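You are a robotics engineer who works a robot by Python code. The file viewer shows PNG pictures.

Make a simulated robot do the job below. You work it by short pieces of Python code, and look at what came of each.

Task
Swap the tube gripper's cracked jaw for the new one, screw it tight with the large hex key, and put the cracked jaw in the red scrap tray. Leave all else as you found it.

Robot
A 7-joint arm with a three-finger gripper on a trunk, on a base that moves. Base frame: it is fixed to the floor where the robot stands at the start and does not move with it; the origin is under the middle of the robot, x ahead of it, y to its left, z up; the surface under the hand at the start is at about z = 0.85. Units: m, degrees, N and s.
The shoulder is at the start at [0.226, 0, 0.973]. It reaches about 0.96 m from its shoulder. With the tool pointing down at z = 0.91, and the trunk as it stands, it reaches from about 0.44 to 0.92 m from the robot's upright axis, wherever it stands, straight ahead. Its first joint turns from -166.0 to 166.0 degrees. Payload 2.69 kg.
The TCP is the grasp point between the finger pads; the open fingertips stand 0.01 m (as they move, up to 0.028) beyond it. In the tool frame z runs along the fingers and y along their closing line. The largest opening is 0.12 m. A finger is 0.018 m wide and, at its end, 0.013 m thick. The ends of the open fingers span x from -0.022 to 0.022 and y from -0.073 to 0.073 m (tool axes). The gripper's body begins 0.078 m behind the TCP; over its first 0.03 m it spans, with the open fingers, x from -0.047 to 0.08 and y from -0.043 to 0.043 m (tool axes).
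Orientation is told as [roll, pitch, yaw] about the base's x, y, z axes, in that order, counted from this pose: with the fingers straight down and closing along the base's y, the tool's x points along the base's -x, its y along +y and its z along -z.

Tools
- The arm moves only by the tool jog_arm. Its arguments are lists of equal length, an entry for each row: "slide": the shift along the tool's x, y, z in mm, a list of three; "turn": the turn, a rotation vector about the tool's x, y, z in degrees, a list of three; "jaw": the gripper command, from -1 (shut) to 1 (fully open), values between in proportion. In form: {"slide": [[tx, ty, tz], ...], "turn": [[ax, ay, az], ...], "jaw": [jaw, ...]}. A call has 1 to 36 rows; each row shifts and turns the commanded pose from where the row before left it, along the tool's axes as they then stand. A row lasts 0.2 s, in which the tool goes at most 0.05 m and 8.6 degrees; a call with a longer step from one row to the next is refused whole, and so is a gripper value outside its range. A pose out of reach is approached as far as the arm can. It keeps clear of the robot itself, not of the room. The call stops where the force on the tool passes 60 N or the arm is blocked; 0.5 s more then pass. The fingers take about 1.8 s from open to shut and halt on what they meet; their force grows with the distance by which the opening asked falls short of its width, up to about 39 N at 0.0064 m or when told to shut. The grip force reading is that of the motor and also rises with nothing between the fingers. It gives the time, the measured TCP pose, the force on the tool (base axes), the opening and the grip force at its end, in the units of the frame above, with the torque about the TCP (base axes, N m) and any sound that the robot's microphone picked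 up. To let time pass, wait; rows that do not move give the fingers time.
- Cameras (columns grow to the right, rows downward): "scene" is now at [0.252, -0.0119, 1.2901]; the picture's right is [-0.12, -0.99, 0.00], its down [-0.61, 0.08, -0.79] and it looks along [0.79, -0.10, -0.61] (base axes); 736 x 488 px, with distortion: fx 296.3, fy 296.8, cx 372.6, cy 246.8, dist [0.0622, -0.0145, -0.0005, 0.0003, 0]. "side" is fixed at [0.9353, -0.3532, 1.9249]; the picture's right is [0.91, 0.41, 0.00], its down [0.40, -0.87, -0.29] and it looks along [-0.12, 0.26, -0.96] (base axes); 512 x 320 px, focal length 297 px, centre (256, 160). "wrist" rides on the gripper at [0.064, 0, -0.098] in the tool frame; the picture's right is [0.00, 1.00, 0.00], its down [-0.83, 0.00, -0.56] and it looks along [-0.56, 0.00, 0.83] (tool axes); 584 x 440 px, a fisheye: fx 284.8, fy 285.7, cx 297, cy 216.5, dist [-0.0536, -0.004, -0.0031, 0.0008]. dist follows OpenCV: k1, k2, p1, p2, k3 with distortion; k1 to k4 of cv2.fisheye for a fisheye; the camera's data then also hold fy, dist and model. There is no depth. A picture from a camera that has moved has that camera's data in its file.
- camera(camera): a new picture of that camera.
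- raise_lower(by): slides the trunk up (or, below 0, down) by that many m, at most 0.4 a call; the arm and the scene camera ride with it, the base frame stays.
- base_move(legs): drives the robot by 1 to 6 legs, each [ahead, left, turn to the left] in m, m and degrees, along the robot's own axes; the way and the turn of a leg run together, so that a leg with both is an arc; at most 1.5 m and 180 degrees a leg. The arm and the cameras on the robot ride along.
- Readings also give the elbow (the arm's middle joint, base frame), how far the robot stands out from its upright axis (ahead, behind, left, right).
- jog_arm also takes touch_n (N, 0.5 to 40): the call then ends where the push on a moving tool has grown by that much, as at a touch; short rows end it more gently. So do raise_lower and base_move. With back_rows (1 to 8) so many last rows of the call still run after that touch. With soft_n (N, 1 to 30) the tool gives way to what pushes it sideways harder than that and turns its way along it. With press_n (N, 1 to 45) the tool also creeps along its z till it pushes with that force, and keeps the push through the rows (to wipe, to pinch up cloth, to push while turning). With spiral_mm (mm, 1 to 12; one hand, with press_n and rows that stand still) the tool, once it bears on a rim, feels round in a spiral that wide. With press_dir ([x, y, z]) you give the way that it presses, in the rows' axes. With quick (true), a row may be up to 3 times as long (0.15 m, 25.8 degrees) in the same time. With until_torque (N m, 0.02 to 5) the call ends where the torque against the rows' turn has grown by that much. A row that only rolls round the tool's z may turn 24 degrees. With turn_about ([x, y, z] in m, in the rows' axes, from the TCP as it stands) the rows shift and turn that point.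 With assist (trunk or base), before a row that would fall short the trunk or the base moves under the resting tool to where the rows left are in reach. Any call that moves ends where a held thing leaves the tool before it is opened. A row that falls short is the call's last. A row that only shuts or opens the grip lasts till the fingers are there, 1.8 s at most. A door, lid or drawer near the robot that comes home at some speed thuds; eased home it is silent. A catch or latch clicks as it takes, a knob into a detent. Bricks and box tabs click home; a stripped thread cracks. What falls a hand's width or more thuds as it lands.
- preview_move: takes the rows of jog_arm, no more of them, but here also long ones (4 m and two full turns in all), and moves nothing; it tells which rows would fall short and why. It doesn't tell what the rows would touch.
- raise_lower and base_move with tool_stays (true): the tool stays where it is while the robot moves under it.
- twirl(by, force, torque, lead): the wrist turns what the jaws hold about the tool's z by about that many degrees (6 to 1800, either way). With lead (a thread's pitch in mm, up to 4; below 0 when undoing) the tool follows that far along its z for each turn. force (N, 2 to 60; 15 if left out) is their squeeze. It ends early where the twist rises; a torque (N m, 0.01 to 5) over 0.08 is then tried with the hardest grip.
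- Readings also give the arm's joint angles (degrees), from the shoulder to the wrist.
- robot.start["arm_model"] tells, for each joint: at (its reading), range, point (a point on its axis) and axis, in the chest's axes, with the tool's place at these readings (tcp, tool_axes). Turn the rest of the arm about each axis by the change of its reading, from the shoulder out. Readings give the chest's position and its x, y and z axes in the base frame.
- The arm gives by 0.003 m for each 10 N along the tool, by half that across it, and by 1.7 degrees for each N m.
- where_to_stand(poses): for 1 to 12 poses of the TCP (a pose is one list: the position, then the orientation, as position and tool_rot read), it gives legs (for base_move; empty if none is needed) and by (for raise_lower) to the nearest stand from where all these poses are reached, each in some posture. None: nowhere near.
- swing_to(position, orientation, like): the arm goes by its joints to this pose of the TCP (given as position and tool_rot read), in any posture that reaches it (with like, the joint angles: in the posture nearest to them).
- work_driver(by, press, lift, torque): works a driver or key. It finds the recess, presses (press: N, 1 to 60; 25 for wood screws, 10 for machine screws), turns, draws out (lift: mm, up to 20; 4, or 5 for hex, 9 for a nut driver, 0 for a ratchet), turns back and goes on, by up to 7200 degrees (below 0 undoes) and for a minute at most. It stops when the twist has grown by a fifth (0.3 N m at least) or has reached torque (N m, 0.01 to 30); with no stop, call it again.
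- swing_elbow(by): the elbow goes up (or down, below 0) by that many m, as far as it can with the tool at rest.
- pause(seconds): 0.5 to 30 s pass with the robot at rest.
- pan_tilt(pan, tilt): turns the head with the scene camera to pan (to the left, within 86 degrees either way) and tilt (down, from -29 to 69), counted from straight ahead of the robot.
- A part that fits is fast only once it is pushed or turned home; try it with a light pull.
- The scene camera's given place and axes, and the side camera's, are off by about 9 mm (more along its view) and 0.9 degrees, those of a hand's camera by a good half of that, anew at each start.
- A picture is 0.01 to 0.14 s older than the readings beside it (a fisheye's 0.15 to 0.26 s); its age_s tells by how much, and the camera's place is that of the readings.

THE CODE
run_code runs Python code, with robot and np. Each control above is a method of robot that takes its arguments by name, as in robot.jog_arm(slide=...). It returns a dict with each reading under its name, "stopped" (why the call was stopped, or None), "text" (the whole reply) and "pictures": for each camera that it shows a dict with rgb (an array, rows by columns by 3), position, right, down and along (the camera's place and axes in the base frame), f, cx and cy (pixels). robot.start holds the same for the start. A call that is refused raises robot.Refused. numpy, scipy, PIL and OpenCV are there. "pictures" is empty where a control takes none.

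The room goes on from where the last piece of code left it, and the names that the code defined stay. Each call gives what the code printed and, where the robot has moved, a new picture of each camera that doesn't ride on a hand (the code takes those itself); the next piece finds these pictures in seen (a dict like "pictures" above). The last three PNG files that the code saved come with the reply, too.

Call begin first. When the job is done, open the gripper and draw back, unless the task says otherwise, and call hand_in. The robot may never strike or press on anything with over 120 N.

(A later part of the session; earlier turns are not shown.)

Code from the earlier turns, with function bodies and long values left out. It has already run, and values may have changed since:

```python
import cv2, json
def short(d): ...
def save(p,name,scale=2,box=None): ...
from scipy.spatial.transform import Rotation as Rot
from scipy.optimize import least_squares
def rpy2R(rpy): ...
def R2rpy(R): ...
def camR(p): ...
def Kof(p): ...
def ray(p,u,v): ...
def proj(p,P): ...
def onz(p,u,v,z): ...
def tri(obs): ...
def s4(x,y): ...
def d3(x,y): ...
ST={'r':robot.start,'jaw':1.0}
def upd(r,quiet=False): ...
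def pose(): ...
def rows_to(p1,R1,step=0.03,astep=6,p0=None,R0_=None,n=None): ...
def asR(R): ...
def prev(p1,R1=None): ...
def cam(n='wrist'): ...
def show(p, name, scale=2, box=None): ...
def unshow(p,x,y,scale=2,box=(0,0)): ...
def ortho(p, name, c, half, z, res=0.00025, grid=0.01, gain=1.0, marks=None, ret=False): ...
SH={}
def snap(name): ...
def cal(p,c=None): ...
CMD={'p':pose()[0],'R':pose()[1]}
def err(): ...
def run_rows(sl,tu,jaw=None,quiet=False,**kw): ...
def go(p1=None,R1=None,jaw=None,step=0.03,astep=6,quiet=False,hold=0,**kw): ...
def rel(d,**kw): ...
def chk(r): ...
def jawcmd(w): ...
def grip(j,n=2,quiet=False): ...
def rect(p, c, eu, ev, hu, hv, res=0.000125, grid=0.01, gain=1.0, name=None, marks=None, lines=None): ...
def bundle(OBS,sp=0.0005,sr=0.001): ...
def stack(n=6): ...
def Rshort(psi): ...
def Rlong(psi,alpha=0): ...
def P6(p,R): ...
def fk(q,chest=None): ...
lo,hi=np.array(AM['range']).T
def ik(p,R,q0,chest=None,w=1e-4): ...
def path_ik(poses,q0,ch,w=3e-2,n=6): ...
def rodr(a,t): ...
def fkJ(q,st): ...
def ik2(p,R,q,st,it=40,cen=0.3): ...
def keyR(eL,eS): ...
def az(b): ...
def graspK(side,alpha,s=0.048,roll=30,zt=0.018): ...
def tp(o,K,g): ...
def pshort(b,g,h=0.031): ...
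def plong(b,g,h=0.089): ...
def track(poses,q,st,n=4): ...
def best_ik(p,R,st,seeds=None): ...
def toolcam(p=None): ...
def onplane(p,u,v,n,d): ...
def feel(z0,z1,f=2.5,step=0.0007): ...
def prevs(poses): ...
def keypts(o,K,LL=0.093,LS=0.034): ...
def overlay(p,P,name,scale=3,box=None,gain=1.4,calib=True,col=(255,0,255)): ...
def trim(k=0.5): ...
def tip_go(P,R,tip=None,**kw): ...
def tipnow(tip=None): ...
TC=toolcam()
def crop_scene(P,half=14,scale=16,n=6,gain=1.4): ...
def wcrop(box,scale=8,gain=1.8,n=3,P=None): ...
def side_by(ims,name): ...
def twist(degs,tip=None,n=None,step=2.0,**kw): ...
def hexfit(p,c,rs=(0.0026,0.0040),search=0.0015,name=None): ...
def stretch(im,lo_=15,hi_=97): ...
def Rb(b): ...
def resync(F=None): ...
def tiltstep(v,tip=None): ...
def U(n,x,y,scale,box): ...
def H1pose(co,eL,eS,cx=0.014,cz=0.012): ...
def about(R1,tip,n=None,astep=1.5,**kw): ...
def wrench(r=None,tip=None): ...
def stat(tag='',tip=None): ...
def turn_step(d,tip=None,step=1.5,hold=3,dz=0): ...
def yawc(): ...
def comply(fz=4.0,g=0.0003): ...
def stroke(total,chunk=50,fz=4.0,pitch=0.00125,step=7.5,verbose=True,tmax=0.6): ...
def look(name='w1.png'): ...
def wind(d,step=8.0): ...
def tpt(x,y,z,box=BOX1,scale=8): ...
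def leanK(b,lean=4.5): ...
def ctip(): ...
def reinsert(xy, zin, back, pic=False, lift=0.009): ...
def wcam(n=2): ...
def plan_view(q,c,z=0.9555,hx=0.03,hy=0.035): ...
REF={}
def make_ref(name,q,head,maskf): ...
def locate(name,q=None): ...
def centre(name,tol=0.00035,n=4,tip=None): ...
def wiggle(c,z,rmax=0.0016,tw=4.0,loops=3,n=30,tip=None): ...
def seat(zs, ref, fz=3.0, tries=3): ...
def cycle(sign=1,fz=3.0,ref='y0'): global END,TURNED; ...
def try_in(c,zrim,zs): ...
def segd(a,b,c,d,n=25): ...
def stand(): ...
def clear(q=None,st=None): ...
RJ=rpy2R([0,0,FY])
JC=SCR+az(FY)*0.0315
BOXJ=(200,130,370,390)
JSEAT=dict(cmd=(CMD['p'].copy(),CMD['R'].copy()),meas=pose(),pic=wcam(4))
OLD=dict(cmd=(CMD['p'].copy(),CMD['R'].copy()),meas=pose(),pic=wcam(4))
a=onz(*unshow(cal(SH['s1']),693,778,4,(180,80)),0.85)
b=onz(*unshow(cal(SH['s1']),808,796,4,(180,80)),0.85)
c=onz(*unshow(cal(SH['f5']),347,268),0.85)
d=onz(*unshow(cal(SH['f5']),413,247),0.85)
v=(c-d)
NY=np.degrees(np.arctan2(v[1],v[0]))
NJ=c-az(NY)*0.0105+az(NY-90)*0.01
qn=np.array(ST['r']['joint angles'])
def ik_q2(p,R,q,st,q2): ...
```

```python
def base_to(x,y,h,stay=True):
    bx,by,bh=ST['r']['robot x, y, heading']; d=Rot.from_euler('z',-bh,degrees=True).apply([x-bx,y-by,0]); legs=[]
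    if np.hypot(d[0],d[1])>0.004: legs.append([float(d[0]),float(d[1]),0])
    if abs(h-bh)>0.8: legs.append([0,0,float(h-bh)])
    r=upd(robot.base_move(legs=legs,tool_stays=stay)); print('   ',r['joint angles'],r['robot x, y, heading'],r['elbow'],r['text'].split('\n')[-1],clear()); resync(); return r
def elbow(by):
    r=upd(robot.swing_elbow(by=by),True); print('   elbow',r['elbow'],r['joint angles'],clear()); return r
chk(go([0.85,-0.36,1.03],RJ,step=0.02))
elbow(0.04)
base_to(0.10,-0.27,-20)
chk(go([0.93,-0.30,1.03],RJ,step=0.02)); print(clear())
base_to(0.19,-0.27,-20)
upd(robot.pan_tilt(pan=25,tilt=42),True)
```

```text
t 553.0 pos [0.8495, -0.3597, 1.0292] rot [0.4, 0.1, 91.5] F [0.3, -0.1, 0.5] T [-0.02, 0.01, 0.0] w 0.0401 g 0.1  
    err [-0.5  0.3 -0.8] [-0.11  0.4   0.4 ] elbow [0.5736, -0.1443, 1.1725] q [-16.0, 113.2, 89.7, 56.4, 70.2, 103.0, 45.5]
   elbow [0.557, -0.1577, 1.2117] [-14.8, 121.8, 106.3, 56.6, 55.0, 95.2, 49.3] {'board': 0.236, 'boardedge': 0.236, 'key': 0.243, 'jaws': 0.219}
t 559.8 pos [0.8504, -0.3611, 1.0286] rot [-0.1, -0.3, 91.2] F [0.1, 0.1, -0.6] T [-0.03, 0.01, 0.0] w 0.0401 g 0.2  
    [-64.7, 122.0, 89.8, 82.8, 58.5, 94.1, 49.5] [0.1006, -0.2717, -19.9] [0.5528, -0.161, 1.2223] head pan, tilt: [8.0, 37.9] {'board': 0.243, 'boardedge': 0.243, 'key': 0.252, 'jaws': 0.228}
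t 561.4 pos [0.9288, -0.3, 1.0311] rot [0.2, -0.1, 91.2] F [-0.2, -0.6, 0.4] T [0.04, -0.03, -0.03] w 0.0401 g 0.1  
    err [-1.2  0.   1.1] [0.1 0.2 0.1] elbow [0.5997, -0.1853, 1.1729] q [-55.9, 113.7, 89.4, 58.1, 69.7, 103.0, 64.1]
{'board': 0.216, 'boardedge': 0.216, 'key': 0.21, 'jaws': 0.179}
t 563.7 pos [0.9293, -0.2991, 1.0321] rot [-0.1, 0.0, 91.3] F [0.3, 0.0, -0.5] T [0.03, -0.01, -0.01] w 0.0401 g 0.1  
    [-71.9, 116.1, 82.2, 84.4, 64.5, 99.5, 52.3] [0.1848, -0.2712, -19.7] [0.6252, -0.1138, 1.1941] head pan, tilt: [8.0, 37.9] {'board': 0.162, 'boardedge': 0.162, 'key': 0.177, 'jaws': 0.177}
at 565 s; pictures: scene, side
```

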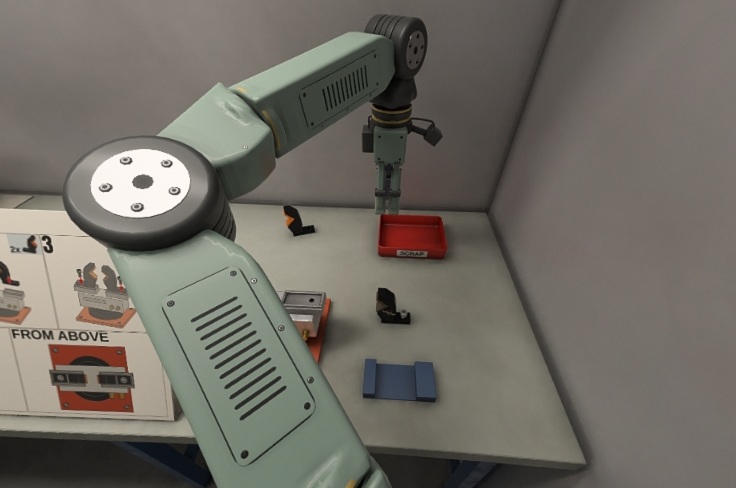

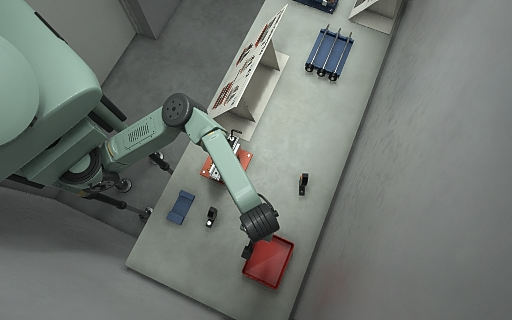

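```python
def safe_go(p1,R1=None,seg=0.04,lim=0.125,**kw):
    R1=CMD['R'] if R1 is None else asR(R1); p0,Ra=CMD['p'].copy(),CMD['R'].copy(); p1=np.array(p1,float)
    rv=Rot.from_matrix(Ra.T@R1).as_rotvec(); n=max(1,int(np.ceil(max(np.linalg.norm(p1-p0)/seg,np.degrees(np.linalg.norm(rv))/20))))
    for t in np.linspace(0,1,n+1)[1:]:
        r=chk(go(p0+(p1-p0)*t,Ra@Rot.from_rotvec(rv*t).as_matrix(),quiet=True,**kw)); c=min(clear().values())
        if c<lim:
            elbow(0.03); c=min(clear().values())
            if c<0.095: raise RuntimeError('too close')
    print(ST['r']['position'],ST['r']['tool_rot'],'err',err()[0].round(1),'elbow',ST['r']['elbow'],ST['r']['joint angles'],clear()); return r
RN=rpy2R([0,0,NY])
safe_go([1.0,-0.2,1.0],RN,step=0.02)
safe_go([NJ[0],NJ[1],0.981],RN,step=0.02); trim(0.6)
q=wcam(4); side_by([wcrop(BOXJ,scale=3,gain=1.6),rect(q,NJ-az(NY)*0.01-[0,0,0.0587],[0,-1,0],[1,0,0],0.05,0.04,res=0.000125,gain=1.6)],'w1.png')
```

```text
[1.0009, -0.1994, 0.9976] [0.2, -0.2, 111.1] err [ 0.9  0.6 -2.4] elbow [0.6524, -0.124, 1.1667] [-67.3, 112.0, 90.4, 63.3, 70.1, 99.5, 51.3] {'board': 0.141, 'boardedge': 0.141, 'key': 0.142, 'jaws': 0.142}
   elbow [0.6497, -0.1291, 1.1814] [-67.1, 116.7, 105.0, 54.9, 60.2, 94.0, 63.7] {'board': 0.146, 'boardedge': 0.146, 'key': 0.152, 'jaws': 0.157}
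[1.0138, -0.068, 0.979] [0.0, -0.2, 111.1] err [-0.6  0.7 -2. ] elbow [0.662, -0.1343, 1.1602] [-65.3, 112.7, 106.6, 42.0, 62.9, 96.4, 74.1] {'board': 0.126, 'boardedge': 0.126, 'key': 0.126, 'jaws': 0.134}
at 572 s; pictures: scene, side, w1.png
```

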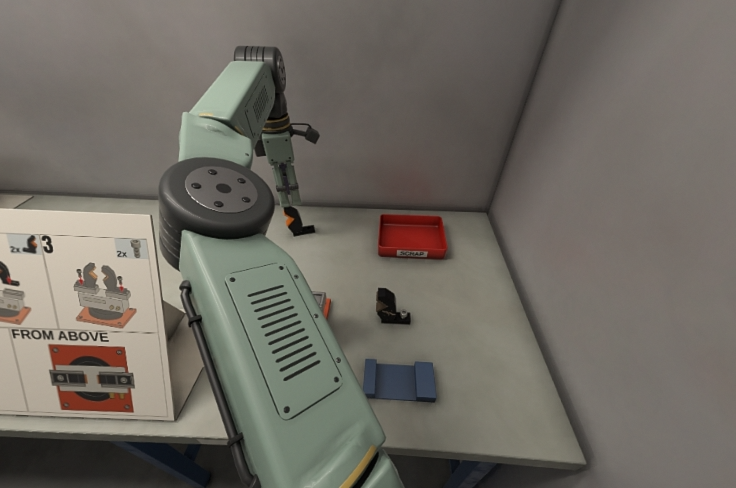

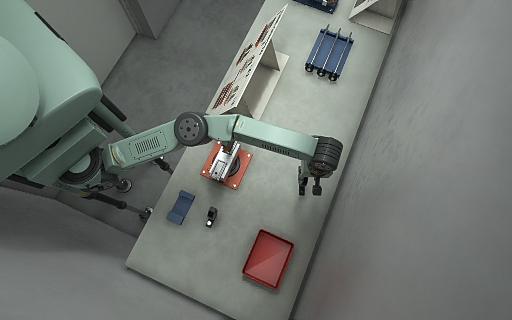

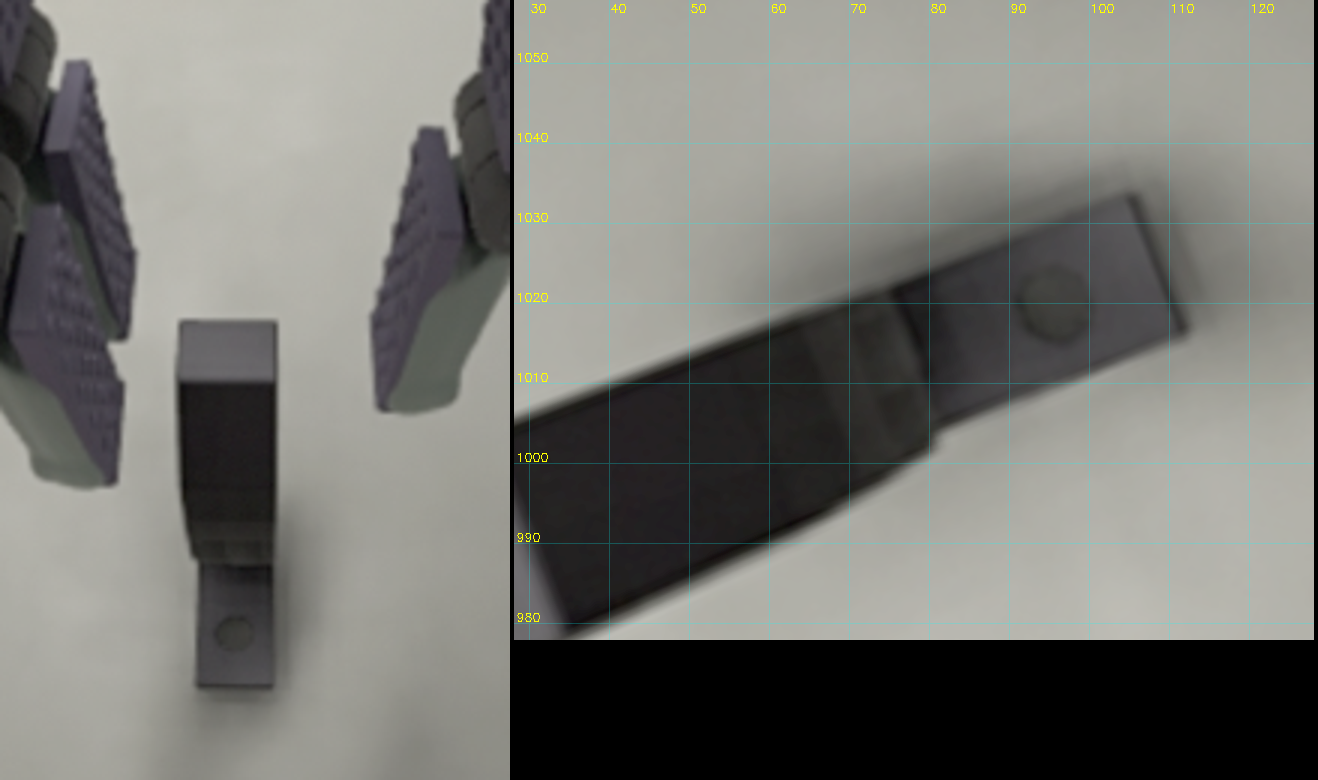

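```python
RN=rpy2R([0,0,110.7])
chk(go(CMD['p']+CMD['R']@np.array([0,0.0041,0]),RN,quiet=True))
p=CMD['p'].copy(); p[2]=0.921
safe_go(p,RN,seg=0.02,step=0.005,lim=0.115); trim(0.5)
def blend(q1,q2,box,scale=3,gain=1.6):
    a=dict(TC);a['rgb']=q1['rgb'];b=dict(TC);b['rgb']=q2['rgb']
    A=overlay(a,None,None,scale,box,gain,calib=False);B=overlay(b,None,None,scale,box,gain,calib=False)
    ga,gb=A.mean(2),B.mean(2); return A,B,np.dstack([ga,gb,gb]).astype(np.uint8)
side_by(blend(OLD['open'],wcam(4),BOXJ),'w1.png')
```

```text
elbow [0.6531, -0.1322, 1.1774] [-64.7, 117.5, 124.2, 48.6, 47.6, 86.1, 75.7] {'board': 0.132, 'boardedge': 0.132, 'key': 0.132, 'jaws': 0.143}
   elbow [0.6577, -0.1445, 1.1839] [-62.6, 119.5, 134.1, 50.6, 39.4, 81.2, 77.8] {'board': 0.138, 'boardedge': 0.138, 'key': 0.131, 'jaws': 0.144}
[1.0098, -0.0703, 0.9193] [0.1, -0.2, 110.5] err [-0.4 -0.5 -1.7] elbow [0.6577, -0.1445, 1.1839] [-62.6, 119.5, 134.1, 50.6, 39.4, 81.2, 77.8] {'board': 0.138, 'boardedge': 0.138, 'key': 0.131, 'jaws': 0.144}
at 578 s; pictures: scene, side, w1.png
```

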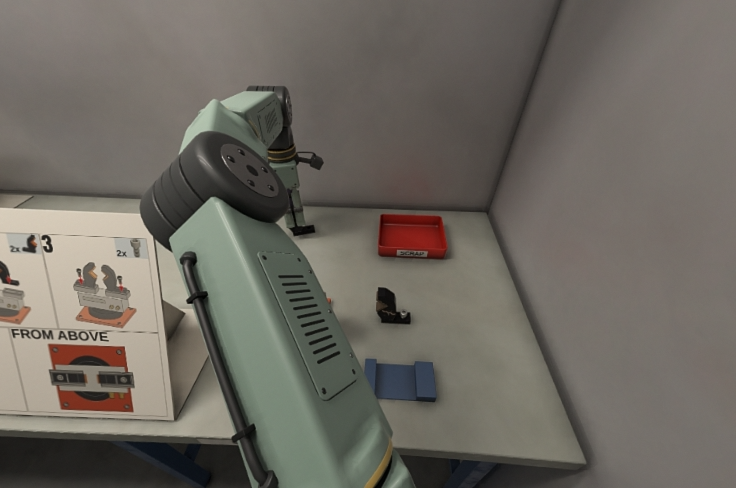

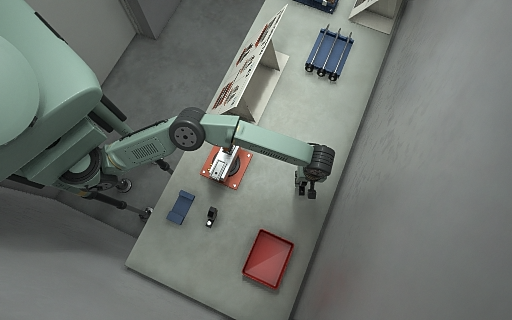

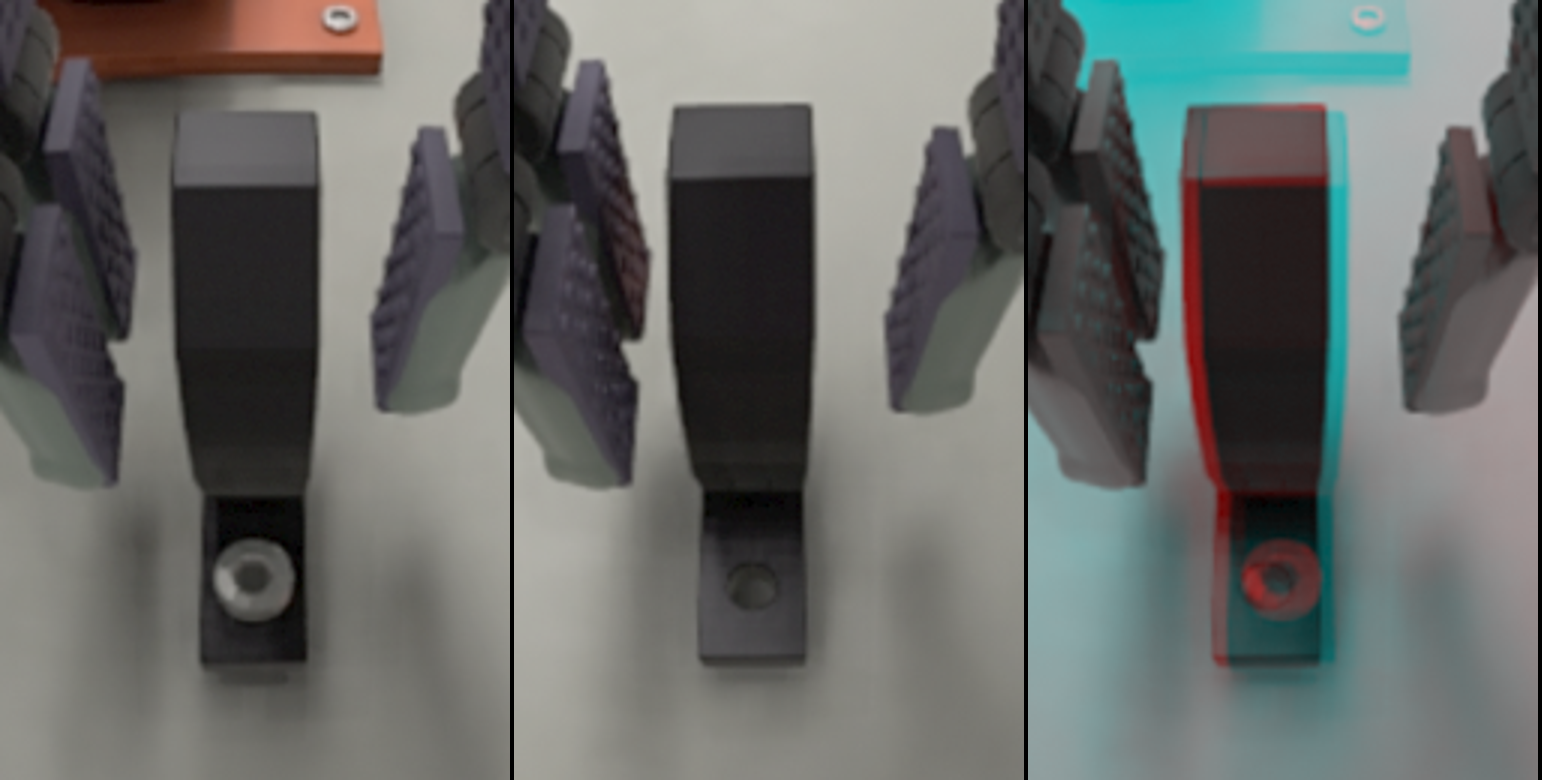

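```python
rel(CMD['R']@np.array([0,0.0025,-0.0012]),hold=2)
grip(jawcmd(0.024),2); grip(-1,4); print(ST['r'].get('mean force'))
NEW0=wcam(4)
chk(rel([0,0,0.03],step=0.005,hold=3)); print(ST['r'].get('mean force'),clear())
NEW=wcam(4); side_by(blend(OLD['pic'],NEW,BOXJ),'w1.png')
```

```text
t 579.0 pos [1.0078, -0.0691, 0.9217] rot [0.1, -0.2, 110.6] F [0.5, -0.6, 0.6] T [-0.02, -0.01, -0.02] w 0.0401 g 0.1  
    err [0.1 1.8 0.3] [ 0.11  0.12 -0.05] elbow [0.6573, -0.1435, 1.1862] q [-63.0, 119.9, 133.8, 51.4, 39.5, 81.0, 77.6]
t 580.0 pos [1.0078, -0.0692, 0.9217] rot [0.1, -0.2, 110.5] F [0.9, -0.1, 0.1] T [0.03, -0.01, 0.01] w 0.0238 g 0.0  
t 581.6 pos [1.0077, -0.0692, 0.9217] rot [0.1, -0.2, 110.5] F [0.0, 0.6, 0.2] T [0.02, 0.01, 0.05] w 0.0199 g 39.0  
[-0.28, -0.09, 0.12]
t 583.7 pos [1.0079, -0.0704, 0.9521] rot [0.1, -0.2, 110.6] F [0.3, -0.6, -4.1] T [0.02, 0.03, 0.01] w 0.0199 g 39.1  
    err [0.2 0.5 0.7] [ 0.11  0.12 -0.05] elbow [0.6536, -0.1328, 1.1779] q [-65.7, 117.4, 120.9, 48.6, 49.9, 87.9, 75.0]
[0.61, 0.12, -4.0] {'board': 0.131, 'boardedge': 0.131, 'key': 0.135, 'jaws': 0.146}
at 584 s; pictures: scene, side, w1.png
```

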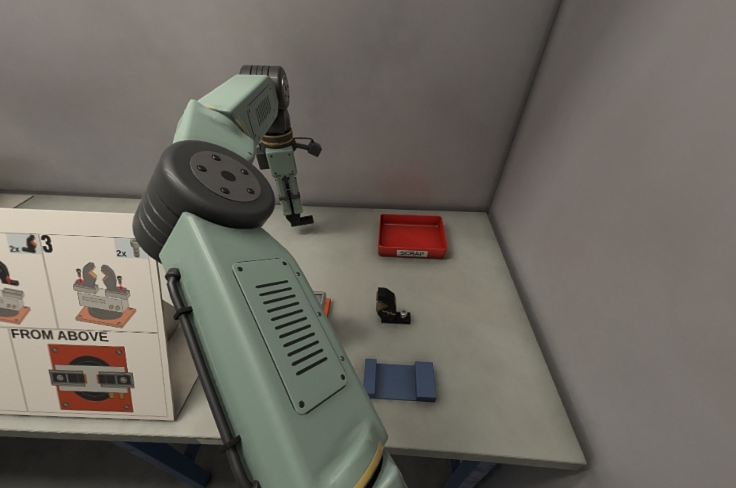

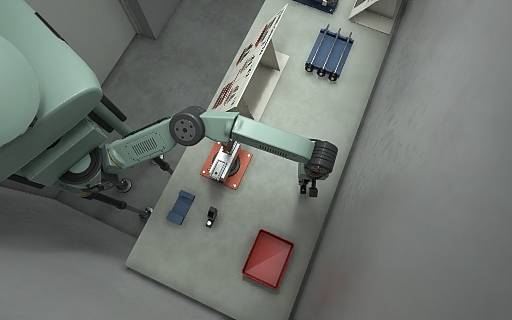

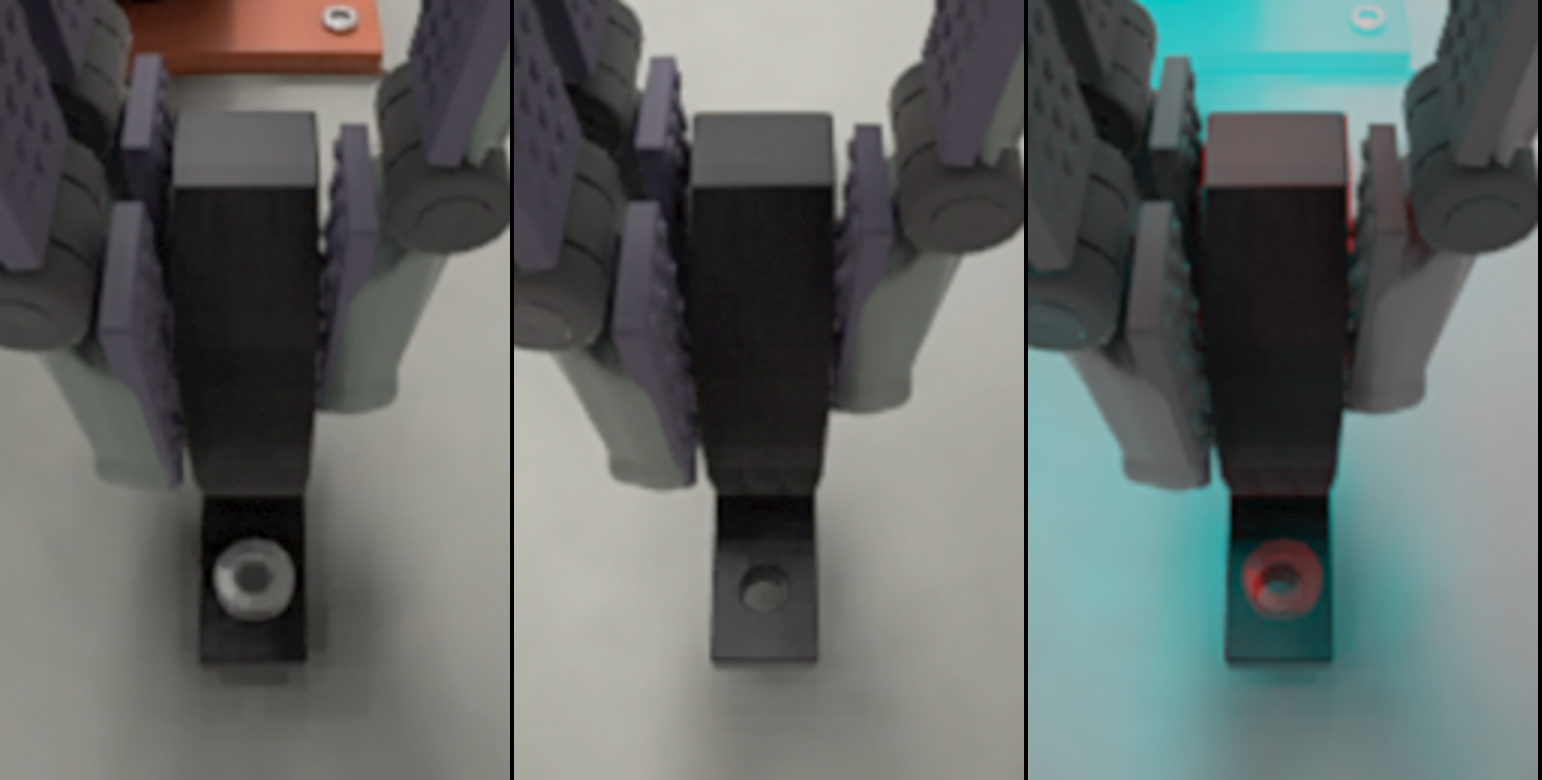

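```python
safe_go([1.0,-0.12,1.0],RN,step=0.015)
safe_go([0.91,-0.27,1.05],RJ,step=0.015)
base_to(0.10,-0.265,-10)
safe_go([0.80,-0.25,1.06],RJ,step=0.015)
base_to(0.02,-0.2,0)
upd(robot.pan_tilt(pan=8,tilt=38),True)
JP=0.5*(JSEAT['cmd'][0]+JSEAT['meas'][0]); print(JP)
safe_go(JP+[0,-0.01,0.035],RJ,step=0.012); trim(0.5)
chk(go(JP+[0,0,0.014],RJ,step=0.004,hold=2)); trim(0.5)
side_by(list(blend(JSEAT['pic'],wcam(4),BOXJ))+[crop_scene(JC-[0,0,0.055],half=26,scale=10)],'w1.png')
```

```text
[0.9989, -0.1214, 1.0016] [0.1, -0.3, 110.6] err [-1.1 -1.4  1.6] elbow [0.6379, -0.129, 1.1918] [-68.3, 118.5, 106.6, 54.8, 57.8, 94.1, 66.0] {'board': 0.149, 'boardedge': 0.149, 'key': 0.16, 'jaws': 0.168}
[0.9117, -0.2696, 1.0503] [0.1, 0.2, 91.1] err [1.7 0.4 0.3] elbow [0.6053, -0.0943, 1.1931] [-77.0, 116.0, 78.3, 86.0, 64.1, 102.1, 54.4] {'board': 0.163, 'boardedge': 0.163, 'key': 0.184, 'jaws': 0.19}
t 595.0 pos [0.9101, -0.2749, 1.0505] rot [0.2, -0.1, 90.7] F [0.4, -0.2, -4.5] T [-0.02, 0.02, -0.01] w 0.0199 g 39.7  
    [-50.3, 115.0, 84.6, 67.0, 68.4, 104.3, 58.1] [0.1028, -0.2616, -10.6] [0.5996, -0.1225, 1.1885] head pan, tilt: [24.9, 42.1] {'board': 0.176, 'boardedge': 0.176, 'key': 0.187, 'jaws': 0.183}
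[0.8, -0.2497, 1.0588] [-0.1, -0.1, 91.3] err [ 0.   0.3 -1.2] elbow [0.517, -0.0507, 1.1985] [-70.5, 116.8, 74.2, 93.7, 61.7, 102.4, 48.0] {'board': 0.191, 'boardedge': 0.191, 'key': 0.218, 'jaws': 0.224}
t 602.4 pos [0.8003, -0.254, 1.0585] rot [0.1, 0.0, 90.7] F [-0.6, 1.0, -4.2] T [0.02, 0.0, 0.01] w 0.0199 g 38.5  
    [-36.8, 117.1, 82.7, 75.0, 65.0, 103.1, 46.0] [0.0226, -0.1973, -0.6] [0.5266, -0.0409, 1.1986] head pan, tilt: [24.9, 42.1] {'board': 0.182, 'boardedge': 0.182, 'key': 0.212, 'jaws': 0.22}
[ 0.7232 -0.1534  1.022 ]
[0.7235, -0.1629, 1.0556] [-0.1, 0.1, 91.3] err [ 0.3  0.5 -1.4] elbow [0.4466, 0.0524, 1.1969] [-58.2, 116.3, 74.2, 93.9, 62.0, 102.2, 45.8] {'board': 0.186, 'boardedge': 0.186, 'key': 0.226, 'jaws': 0.243}
t 608.9 pos [0.7218, -0.1556, 1.0354] rot [0.0, 0.0, 91.3] F [0.1, 0.3, -4.3] T [0.01, -0.03, -0.01] w 0.0199 g 38.5  
    err [-1.4 -2.2 -0.6] [-0.   0.   0.2] elbow [0.4446, 0.0597, 1.191] q [-59.6, 114.6, 75.3, 96.0, 63.5, 100.7, 46.2]
at 609 s; pictures: scene, side
```

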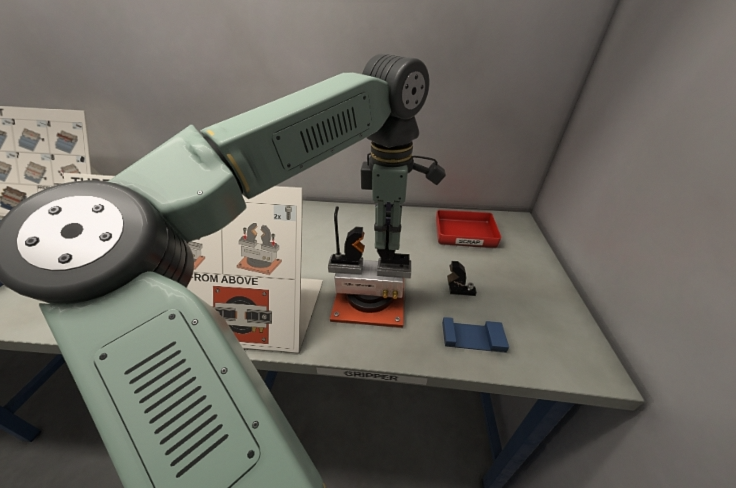

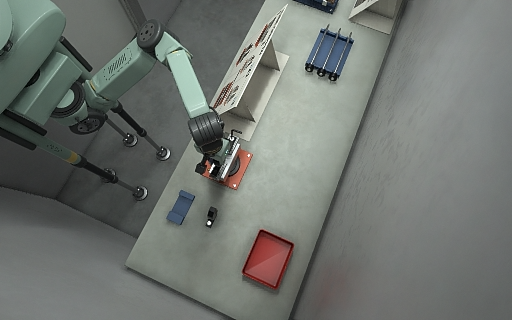

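```python
q0=JSEAT['pic']; HJ=q0['tp']+q0['tR']@np.array([0.0315,0,0.058]); print(HJ)
make_ref('J',q0,HJ,lambda X,Y:(np.abs(X)<0.017)&(Y>-0.028)&(Y<0.002)&((np.abs(X)>0.012)|(Y<-0.0195)))
TJ=np.array([0.0315,0.0004,0.058])
h,s=locate('J'); print((h-tipnow(TJ))*1000,s)
A,B,C=blend(JSEAT['pic'],wcam(4),(220,260,350,390),scale=3.5)
g=REF['J']['g']; m=REF['J']['mask']; v=np.dstack([g*16,g*16,g*16*(1-0.5*m)]).astype(np.uint8)
side_by([A,B,cv2.resize(v,None,fx=2,fy=2)],'w1.png'); side_by([crop_scene(JC-[0,0,0.055],half=26,scale=10)],'s.png')
```

```text
[ 0.7239 -0.1857  0.9644]
[  0.2148   0.4906 -13.0448] 0.870838463306427
at 609 s; pictures: w1.png, s.png
```

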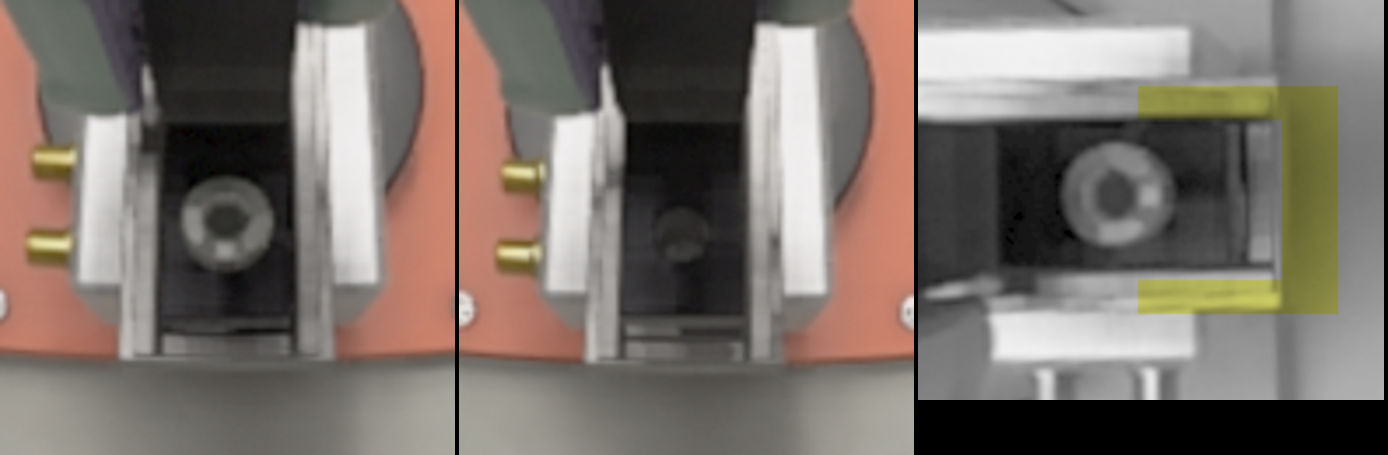

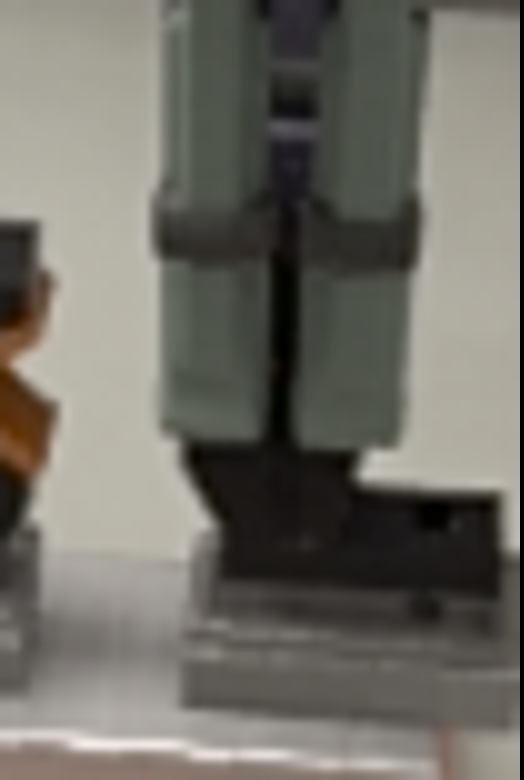

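```python
rel([0.0002,0.0004,-0.004],step=0.002,quiet=True,hold=2)
h,s=locate('J'); d=h-tipnow(TJ); print(d*1000,s)
rel([d[0]*0.7,d[1]*0.7,-0.002],step=0.002,quiet=True,hold=1)
r=rel([0,0,-0.012],step=0.0006,touch_n=6)
upd(robot.pause(seconds=0.6)); print(ST['r'].get('mean force'))
h,s=locate('J'); print((h-tipnow(TJ))*1000,s)
A,B,C=blend(JSEAT['pic'],wcam(4),(220,260,350,390),scale=3.5)
side_by([A,B,C],'w1.png'); side_by([crop_scene(JC-[0,0,0.055],half=26,scale=10)],'s.png')
```

```text
[ 0.2578 -0.4096 -9.3448] 0.8846843242645264
t 614.9 pos [0.7228, -0.1537, 1.0234] rot [-0.1, 0.0, 91.2] F [-0.2, 0.4, -2.2] T [0.02, -0.03, 0.0] w 0.0199 g 38.8 STOP: stopped in row 17: the force on the tool changed by as much as was asked; the commanded pose now lies on the row's line, as far along as the tool got
    err [-0.   0.1 -0.7] [0. 0. 0.] elbow [0.4425, 0.0635, 1.1824] q [-59.8, 113.7, 76.0, 97.2, 64.4, 99.7, 45.8]
t 615.5 pos [0.7229, -0.1537, 1.0234] rot [-0.1, 0.0, 91.3] F [-0.1, -0.3, -2.4] T [0.03, -0.03, -0.01] w 0.0199 g 39.5  
[0.06, 0.35, -2.89]
[-0.1157  0.1498 -1.0442] 0.9307811856269836
at 616 s; pictures: scene, side, w1.png, s.png
```

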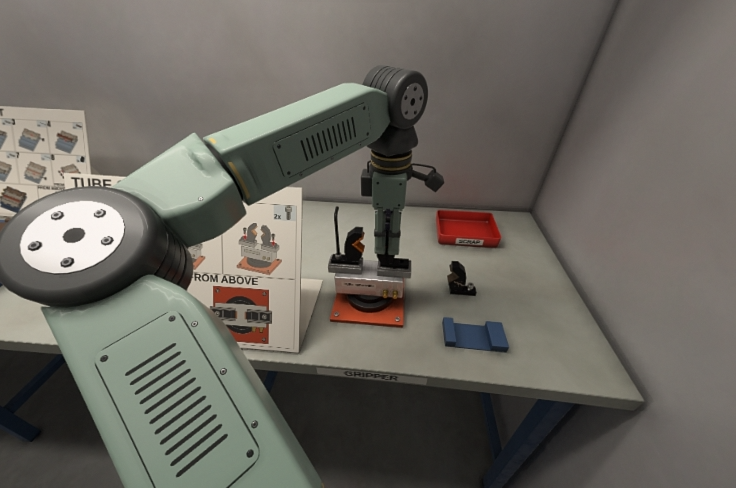

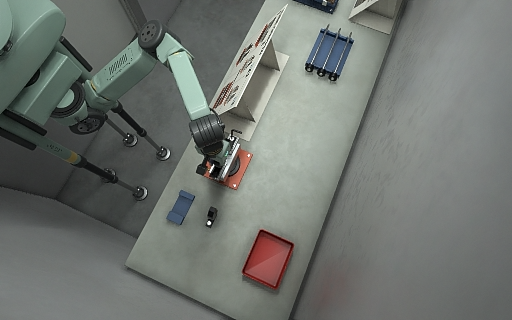

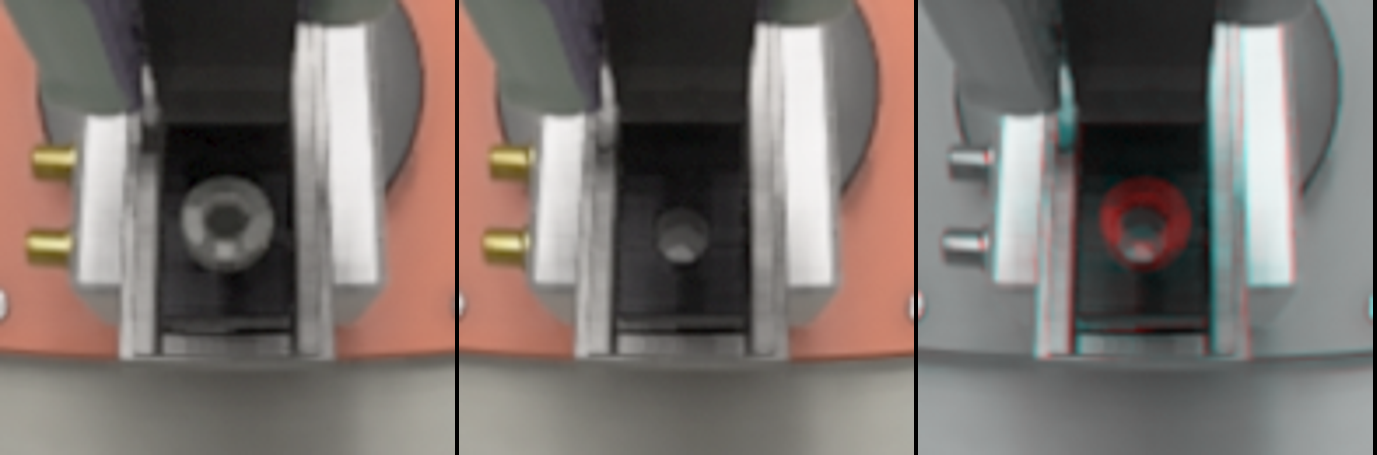

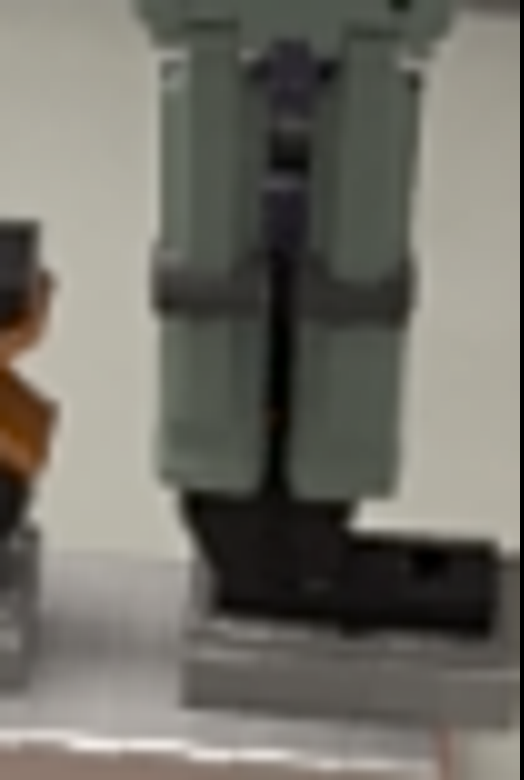

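```python
r=rel([0,0,-0.003],step=0.001,hold=4); print(r.get('mean force'))
r=rel([0,0,0.0012],step=0.001,hold=4); print(r.get('mean force'))
grip(jawcmd(0.04),3)
A,B,C=blend(JSEAT['pic'],wcam(4),BOXJ,scale=2.6)
chk(rel([0,0,0.06],step=0.008)); trim(0.5)
side_by([A,B,C],'w1.png'); side_by([crop_scene(np.array([0.724,-0.12,0.97]),half=50,scale=6)],'s.png')
```

```text
t 617.0 pos [0.7227, -0.1539, 1.0233] rot [-0.2, -0.3, 91.3] F [-0.2, -0.6, 3.7] T [0.11, 0.01, -0.04] w 0.0199 g 39.0  
    err [-0.1 -0.1  2.2] [ 0.3  -0.09  0.1 ] elbow [0.4441, 0.0601, 1.1839] q [-59.7, 113.7, 76.1, 97.3, 64.6, 99.6, 45.8]
[0.04, 0.17, 4.0]
t 618.3 pos [0.7227, -0.1538, 1.0233] rot [-0.2, -0.2, 91.3] F [0.9, 0.8, 2.3] T [0.06, -0.04, 0.02] w 0.0199 g 39.1  
    err [-0.1 -0.   1. ] [ 0.2 -0.1  0.1] elbow [0.4441, 0.0601, 1.1839] q [-59.8, 113.7, 76.1, 97.3, 64.5, 99.6, 45.8]
[0.57, 0.45, 2.68]
t 620.4 pos [0.7229, -0.1537, 1.0234] rot [-0.1, -0.1, 91.2] F [0.4, 0.3, -0.1] T [0.0, -0.02, 0.02] w 0.0402 g 0.1  
t 622.3 pos [0.7227, -0.1543, 1.0813] rot [-0.1, -0.1, 91.2] F [-0.3, -0.1, 0.1] T [-0.02, -0.03, 0.0] w 0.0402 g 0.1  
    err [-0.1 -0.5 -1. ] [0.1 0.  0. ] elbow [0.4423, 0.0488, 1.208] q [-58.3, 117.7, 72.6, 90.5, 61.1, 105.1, 47.9]
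at 622 s; pictures: scene, side, w1.png, s.png
```

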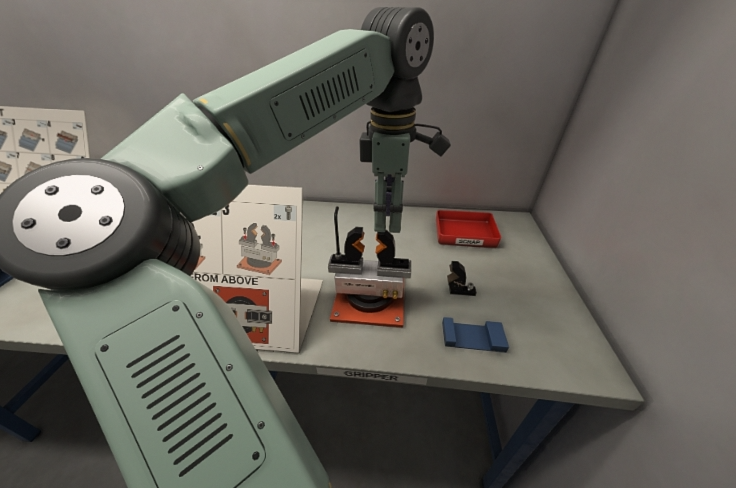

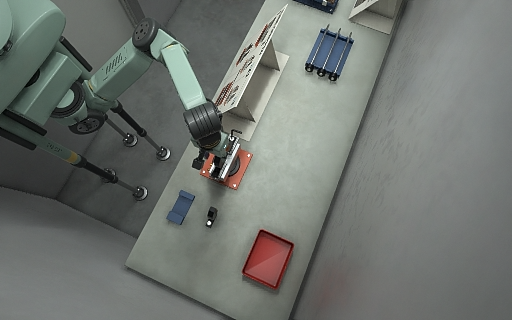

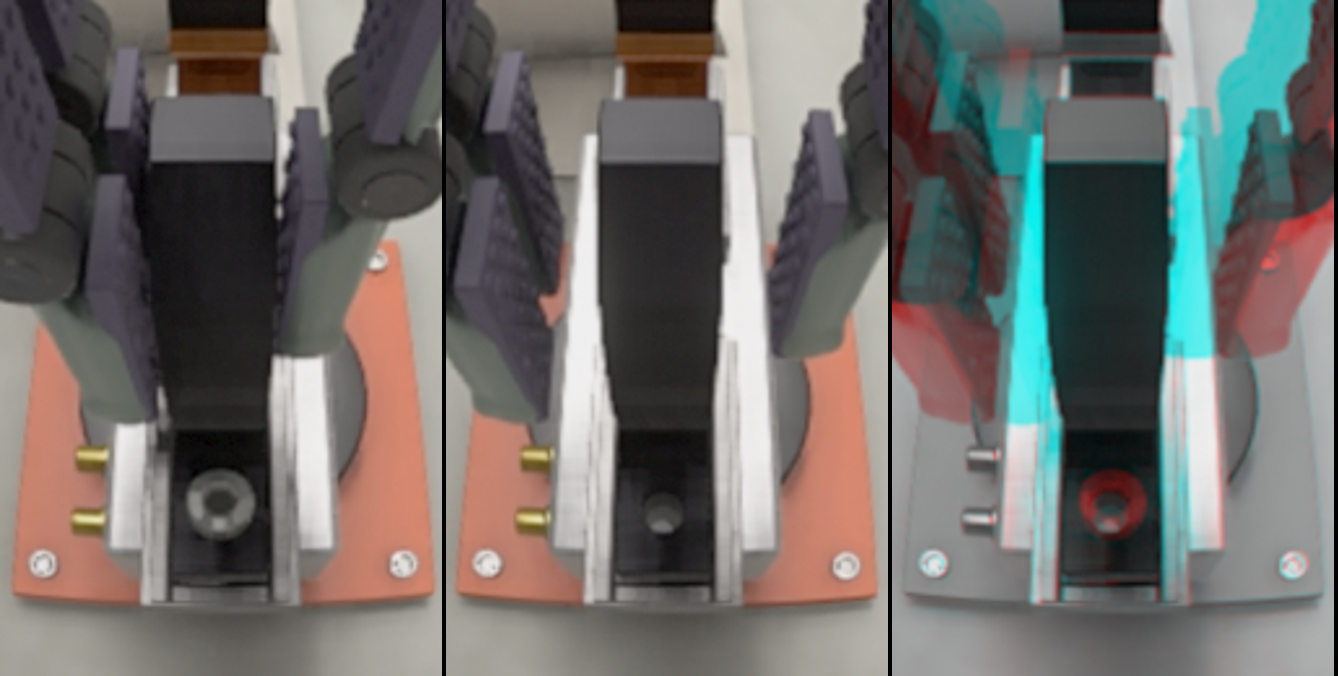

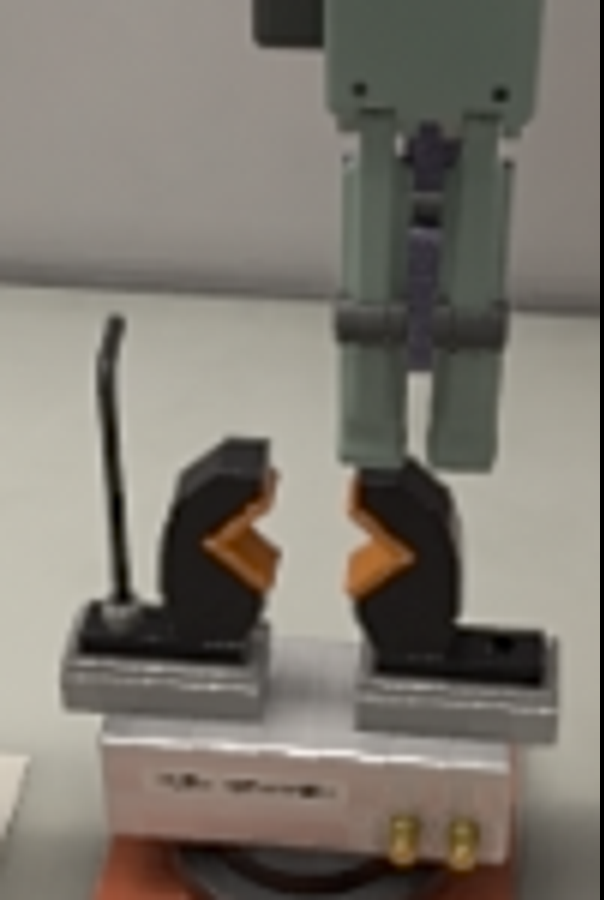

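```python
def finger_clear(phi,d,w,th=14.0):
    # mm ; u toward the upright, v to the left ; phi: hand yaw minus jaw yaw
    c,s=np.cos(np.radians(phi)),np.sin(np.radians(phi)); ex=np.array([-c,-s]); ey=np.array([-s,c]); out=[]
    for x0,x1,y0,y1 in [(-22,-4,w/2,w/2+th),(4,22,w/2,w/2+th),(-9,9,-w/2-th,-w/2)]:
        X,Y=np.meshgrid(np.linspace(x0,x1,30),np.linspace(y0,y1,30)); P=(X.reshape(-1,1)+d)*ex+Y.reshape(-1,1)*ey
        du=np.maximum(14.5-P[:,0],0); dv=np.maximum(np.abs(P[:,1])-10,0); out.append(np.hypot(du,dv).min())
    return np.round([out[0],out[2]],1)
for d in (0,3,6.5):
    print(d,[(phi,tuple(finger_clear(phi,d,13)),tuple(finger_clear(phi,d,19))) for phi in (10,20,25,30,35,45)].__repr__().replace('np.float64',''))
SO=np.array([0.7655,-0.342,0.878])
chk(go([0.73,-0.30,1.06],rpy2R([0,0,60]),jaw=1,quiet=True))
chk(go([0.73,-0.345,0.97],rpy2R([0,-30,0]),quiet=True))
chk(go([0.735,-0.345,0.905],rpy2R([0,-35,0]),step=0.015,hold=2)); trim(0.5)
q=wcam(4); QS1=q
rect(q,[0.7655,-0.335,0.885],[0,-1,0],[0,0,1],0.045,0.045,res=0.0001,gain=1.6,name='o1.png');
```

```text
0 [(10, ((0.0), (3.5)), ((2.2), (3.5))), (20, ((2.1), (1.2)), ((5.1), (1.2))), (25, ((3.6), (0.0)), ((6.6), (0.1))), (30, ((5.1), (0.0)), ((8.1), (0.0))), (35, ((6.6), (0.0)), ((9.6), (0.0))), (45, ((9.7), (0.0)), ((12.7), (0.0)))]
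3 [(10, ((0.0), (6.5)), ((2.2), (6.5))), (20, ((2.1), (4.2)), ((5.1), (4.2))), (25, ((3.6), (2.9)), ((6.6), (2.9))), (30, ((5.1), (1.6)), ((8.1), (1.6))), (35, ((6.6), (0.2)), ((9.6), (0.3))), (45, ((9.7), (0.0)), ((12.7), (0.0)))]
6.5 [(10, ((0.4), (10.0)), ((2.2), (10.0))), (20, ((2.6), (7.7)), ((5.3), (7.7))), (25, ((4.0), (6.4)), ((6.8), (6.4))), (30, ((5.5), (5.1)), ((8.3), (5.1))), (35, ((7.0), (3.6)), ((9.9), (3.6))), (45, ((9.9), (0.7)), ((12.8), (0.7)))]
t 628.2 pos [0.7345, -0.346, 0.9055] rot [0.1, -35.0, -0.1] F [-0.1, 0.3, -0.3] T [-0.02, -0.02, 0.0] w 0.1199 g 0.2  
    err [-0.5 -1.   0.5] [ 0.08 -0.   -0.04] elbow [0.5287, 0.0086, 1.1188] q [-42.9, 103.4, 85.7, 126.9, 111.8, 82.8, 92.2]
at 628 s; pictures: scene, side, o1.png
```

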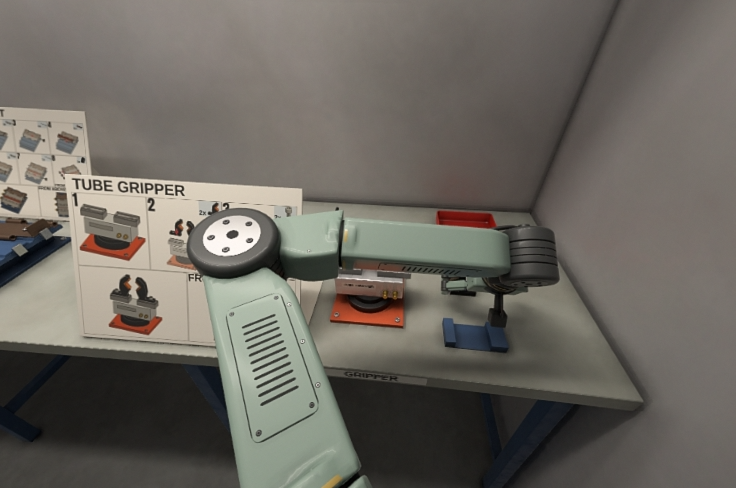

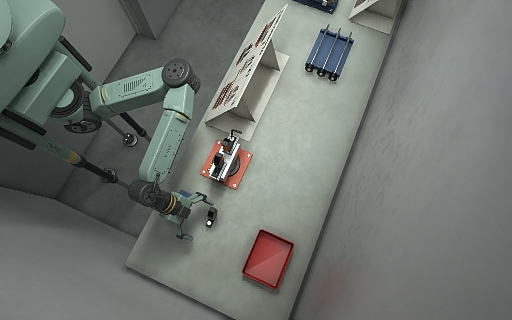

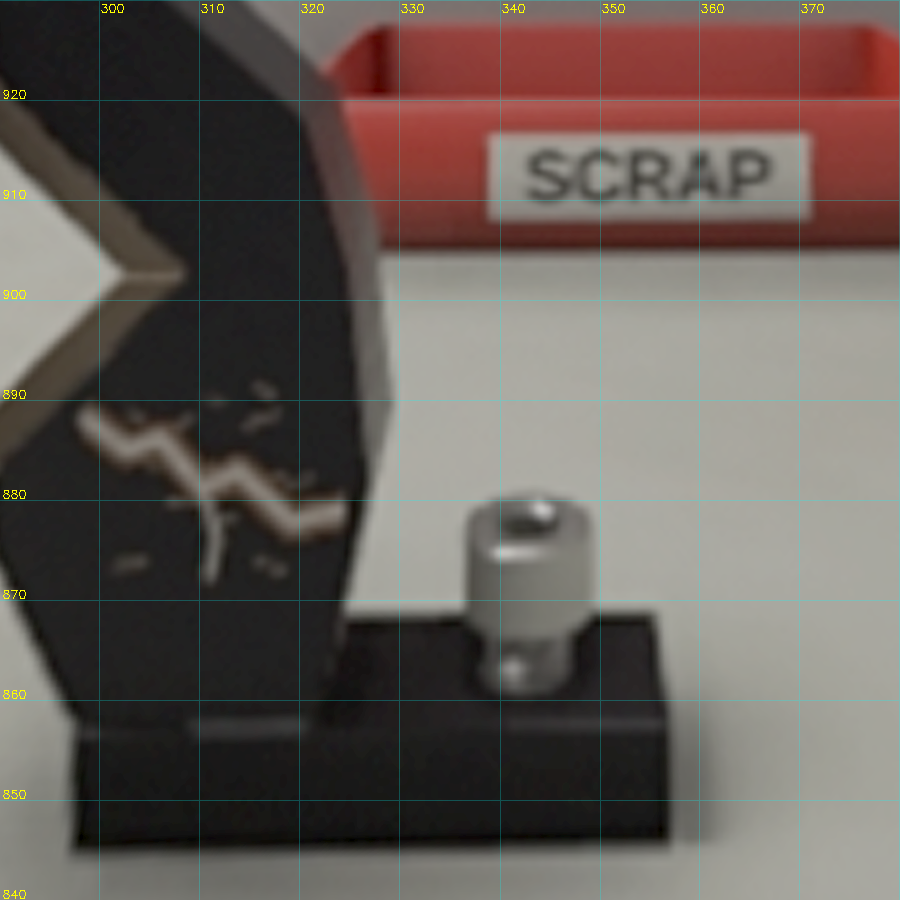

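```python
SO=np.array([0.7655,-0.3425,0.878]); RS=rpy2R([0,0,120]); GS=np.array([-0.0062,0,0.016])
chk(go([0.73,-0.355,0.99],rpy2R([0,-20,0]),quiet=True))
chk(go([0.76,-0.36,1.0],rpy2R([0,0,60]),quiet=True,jaw=jawcmd(0.021)))
chk(tip_go(SO+[0,-0.008,0.07],RS,tip=GS,quiet=True)); trim(0.5)
chk(tip_go(SO+[0,-0.002,0.02],RS,tip=GS,step=0.008,hold=2)); trim(0.5)
q=wcam(4); BOXS=(220,170,350,330)
side_by([wcrop(BOXS,scale=5,gain=1.5,P=[GS,GS+[0,0,0.02]]),rect(q,SO,[0,-1,0],[1,0,0],0.025,0.025,res=0.0000625,gain=1.5,grid=0.005)],'w1.png')
```

```text
t 636.4 pos [0.7701, -0.35, 0.9147] rot [0.1, 0.0, 119.6] F [0.1, 0.1, 0.2] T [0.04, -0.03, 0.02] w 0.021 g 0.0  
    err [ 1.5 -0.1  0.7] [-0.05  0.09 -0.4 ] elbow [0.5582, -0.0573, 1.1445] q [-31.2, 108.9, 90.9, 90.7, 71.0, 88.9, 0.9]
at 636 s; pictures: scene, side, w1.png
```

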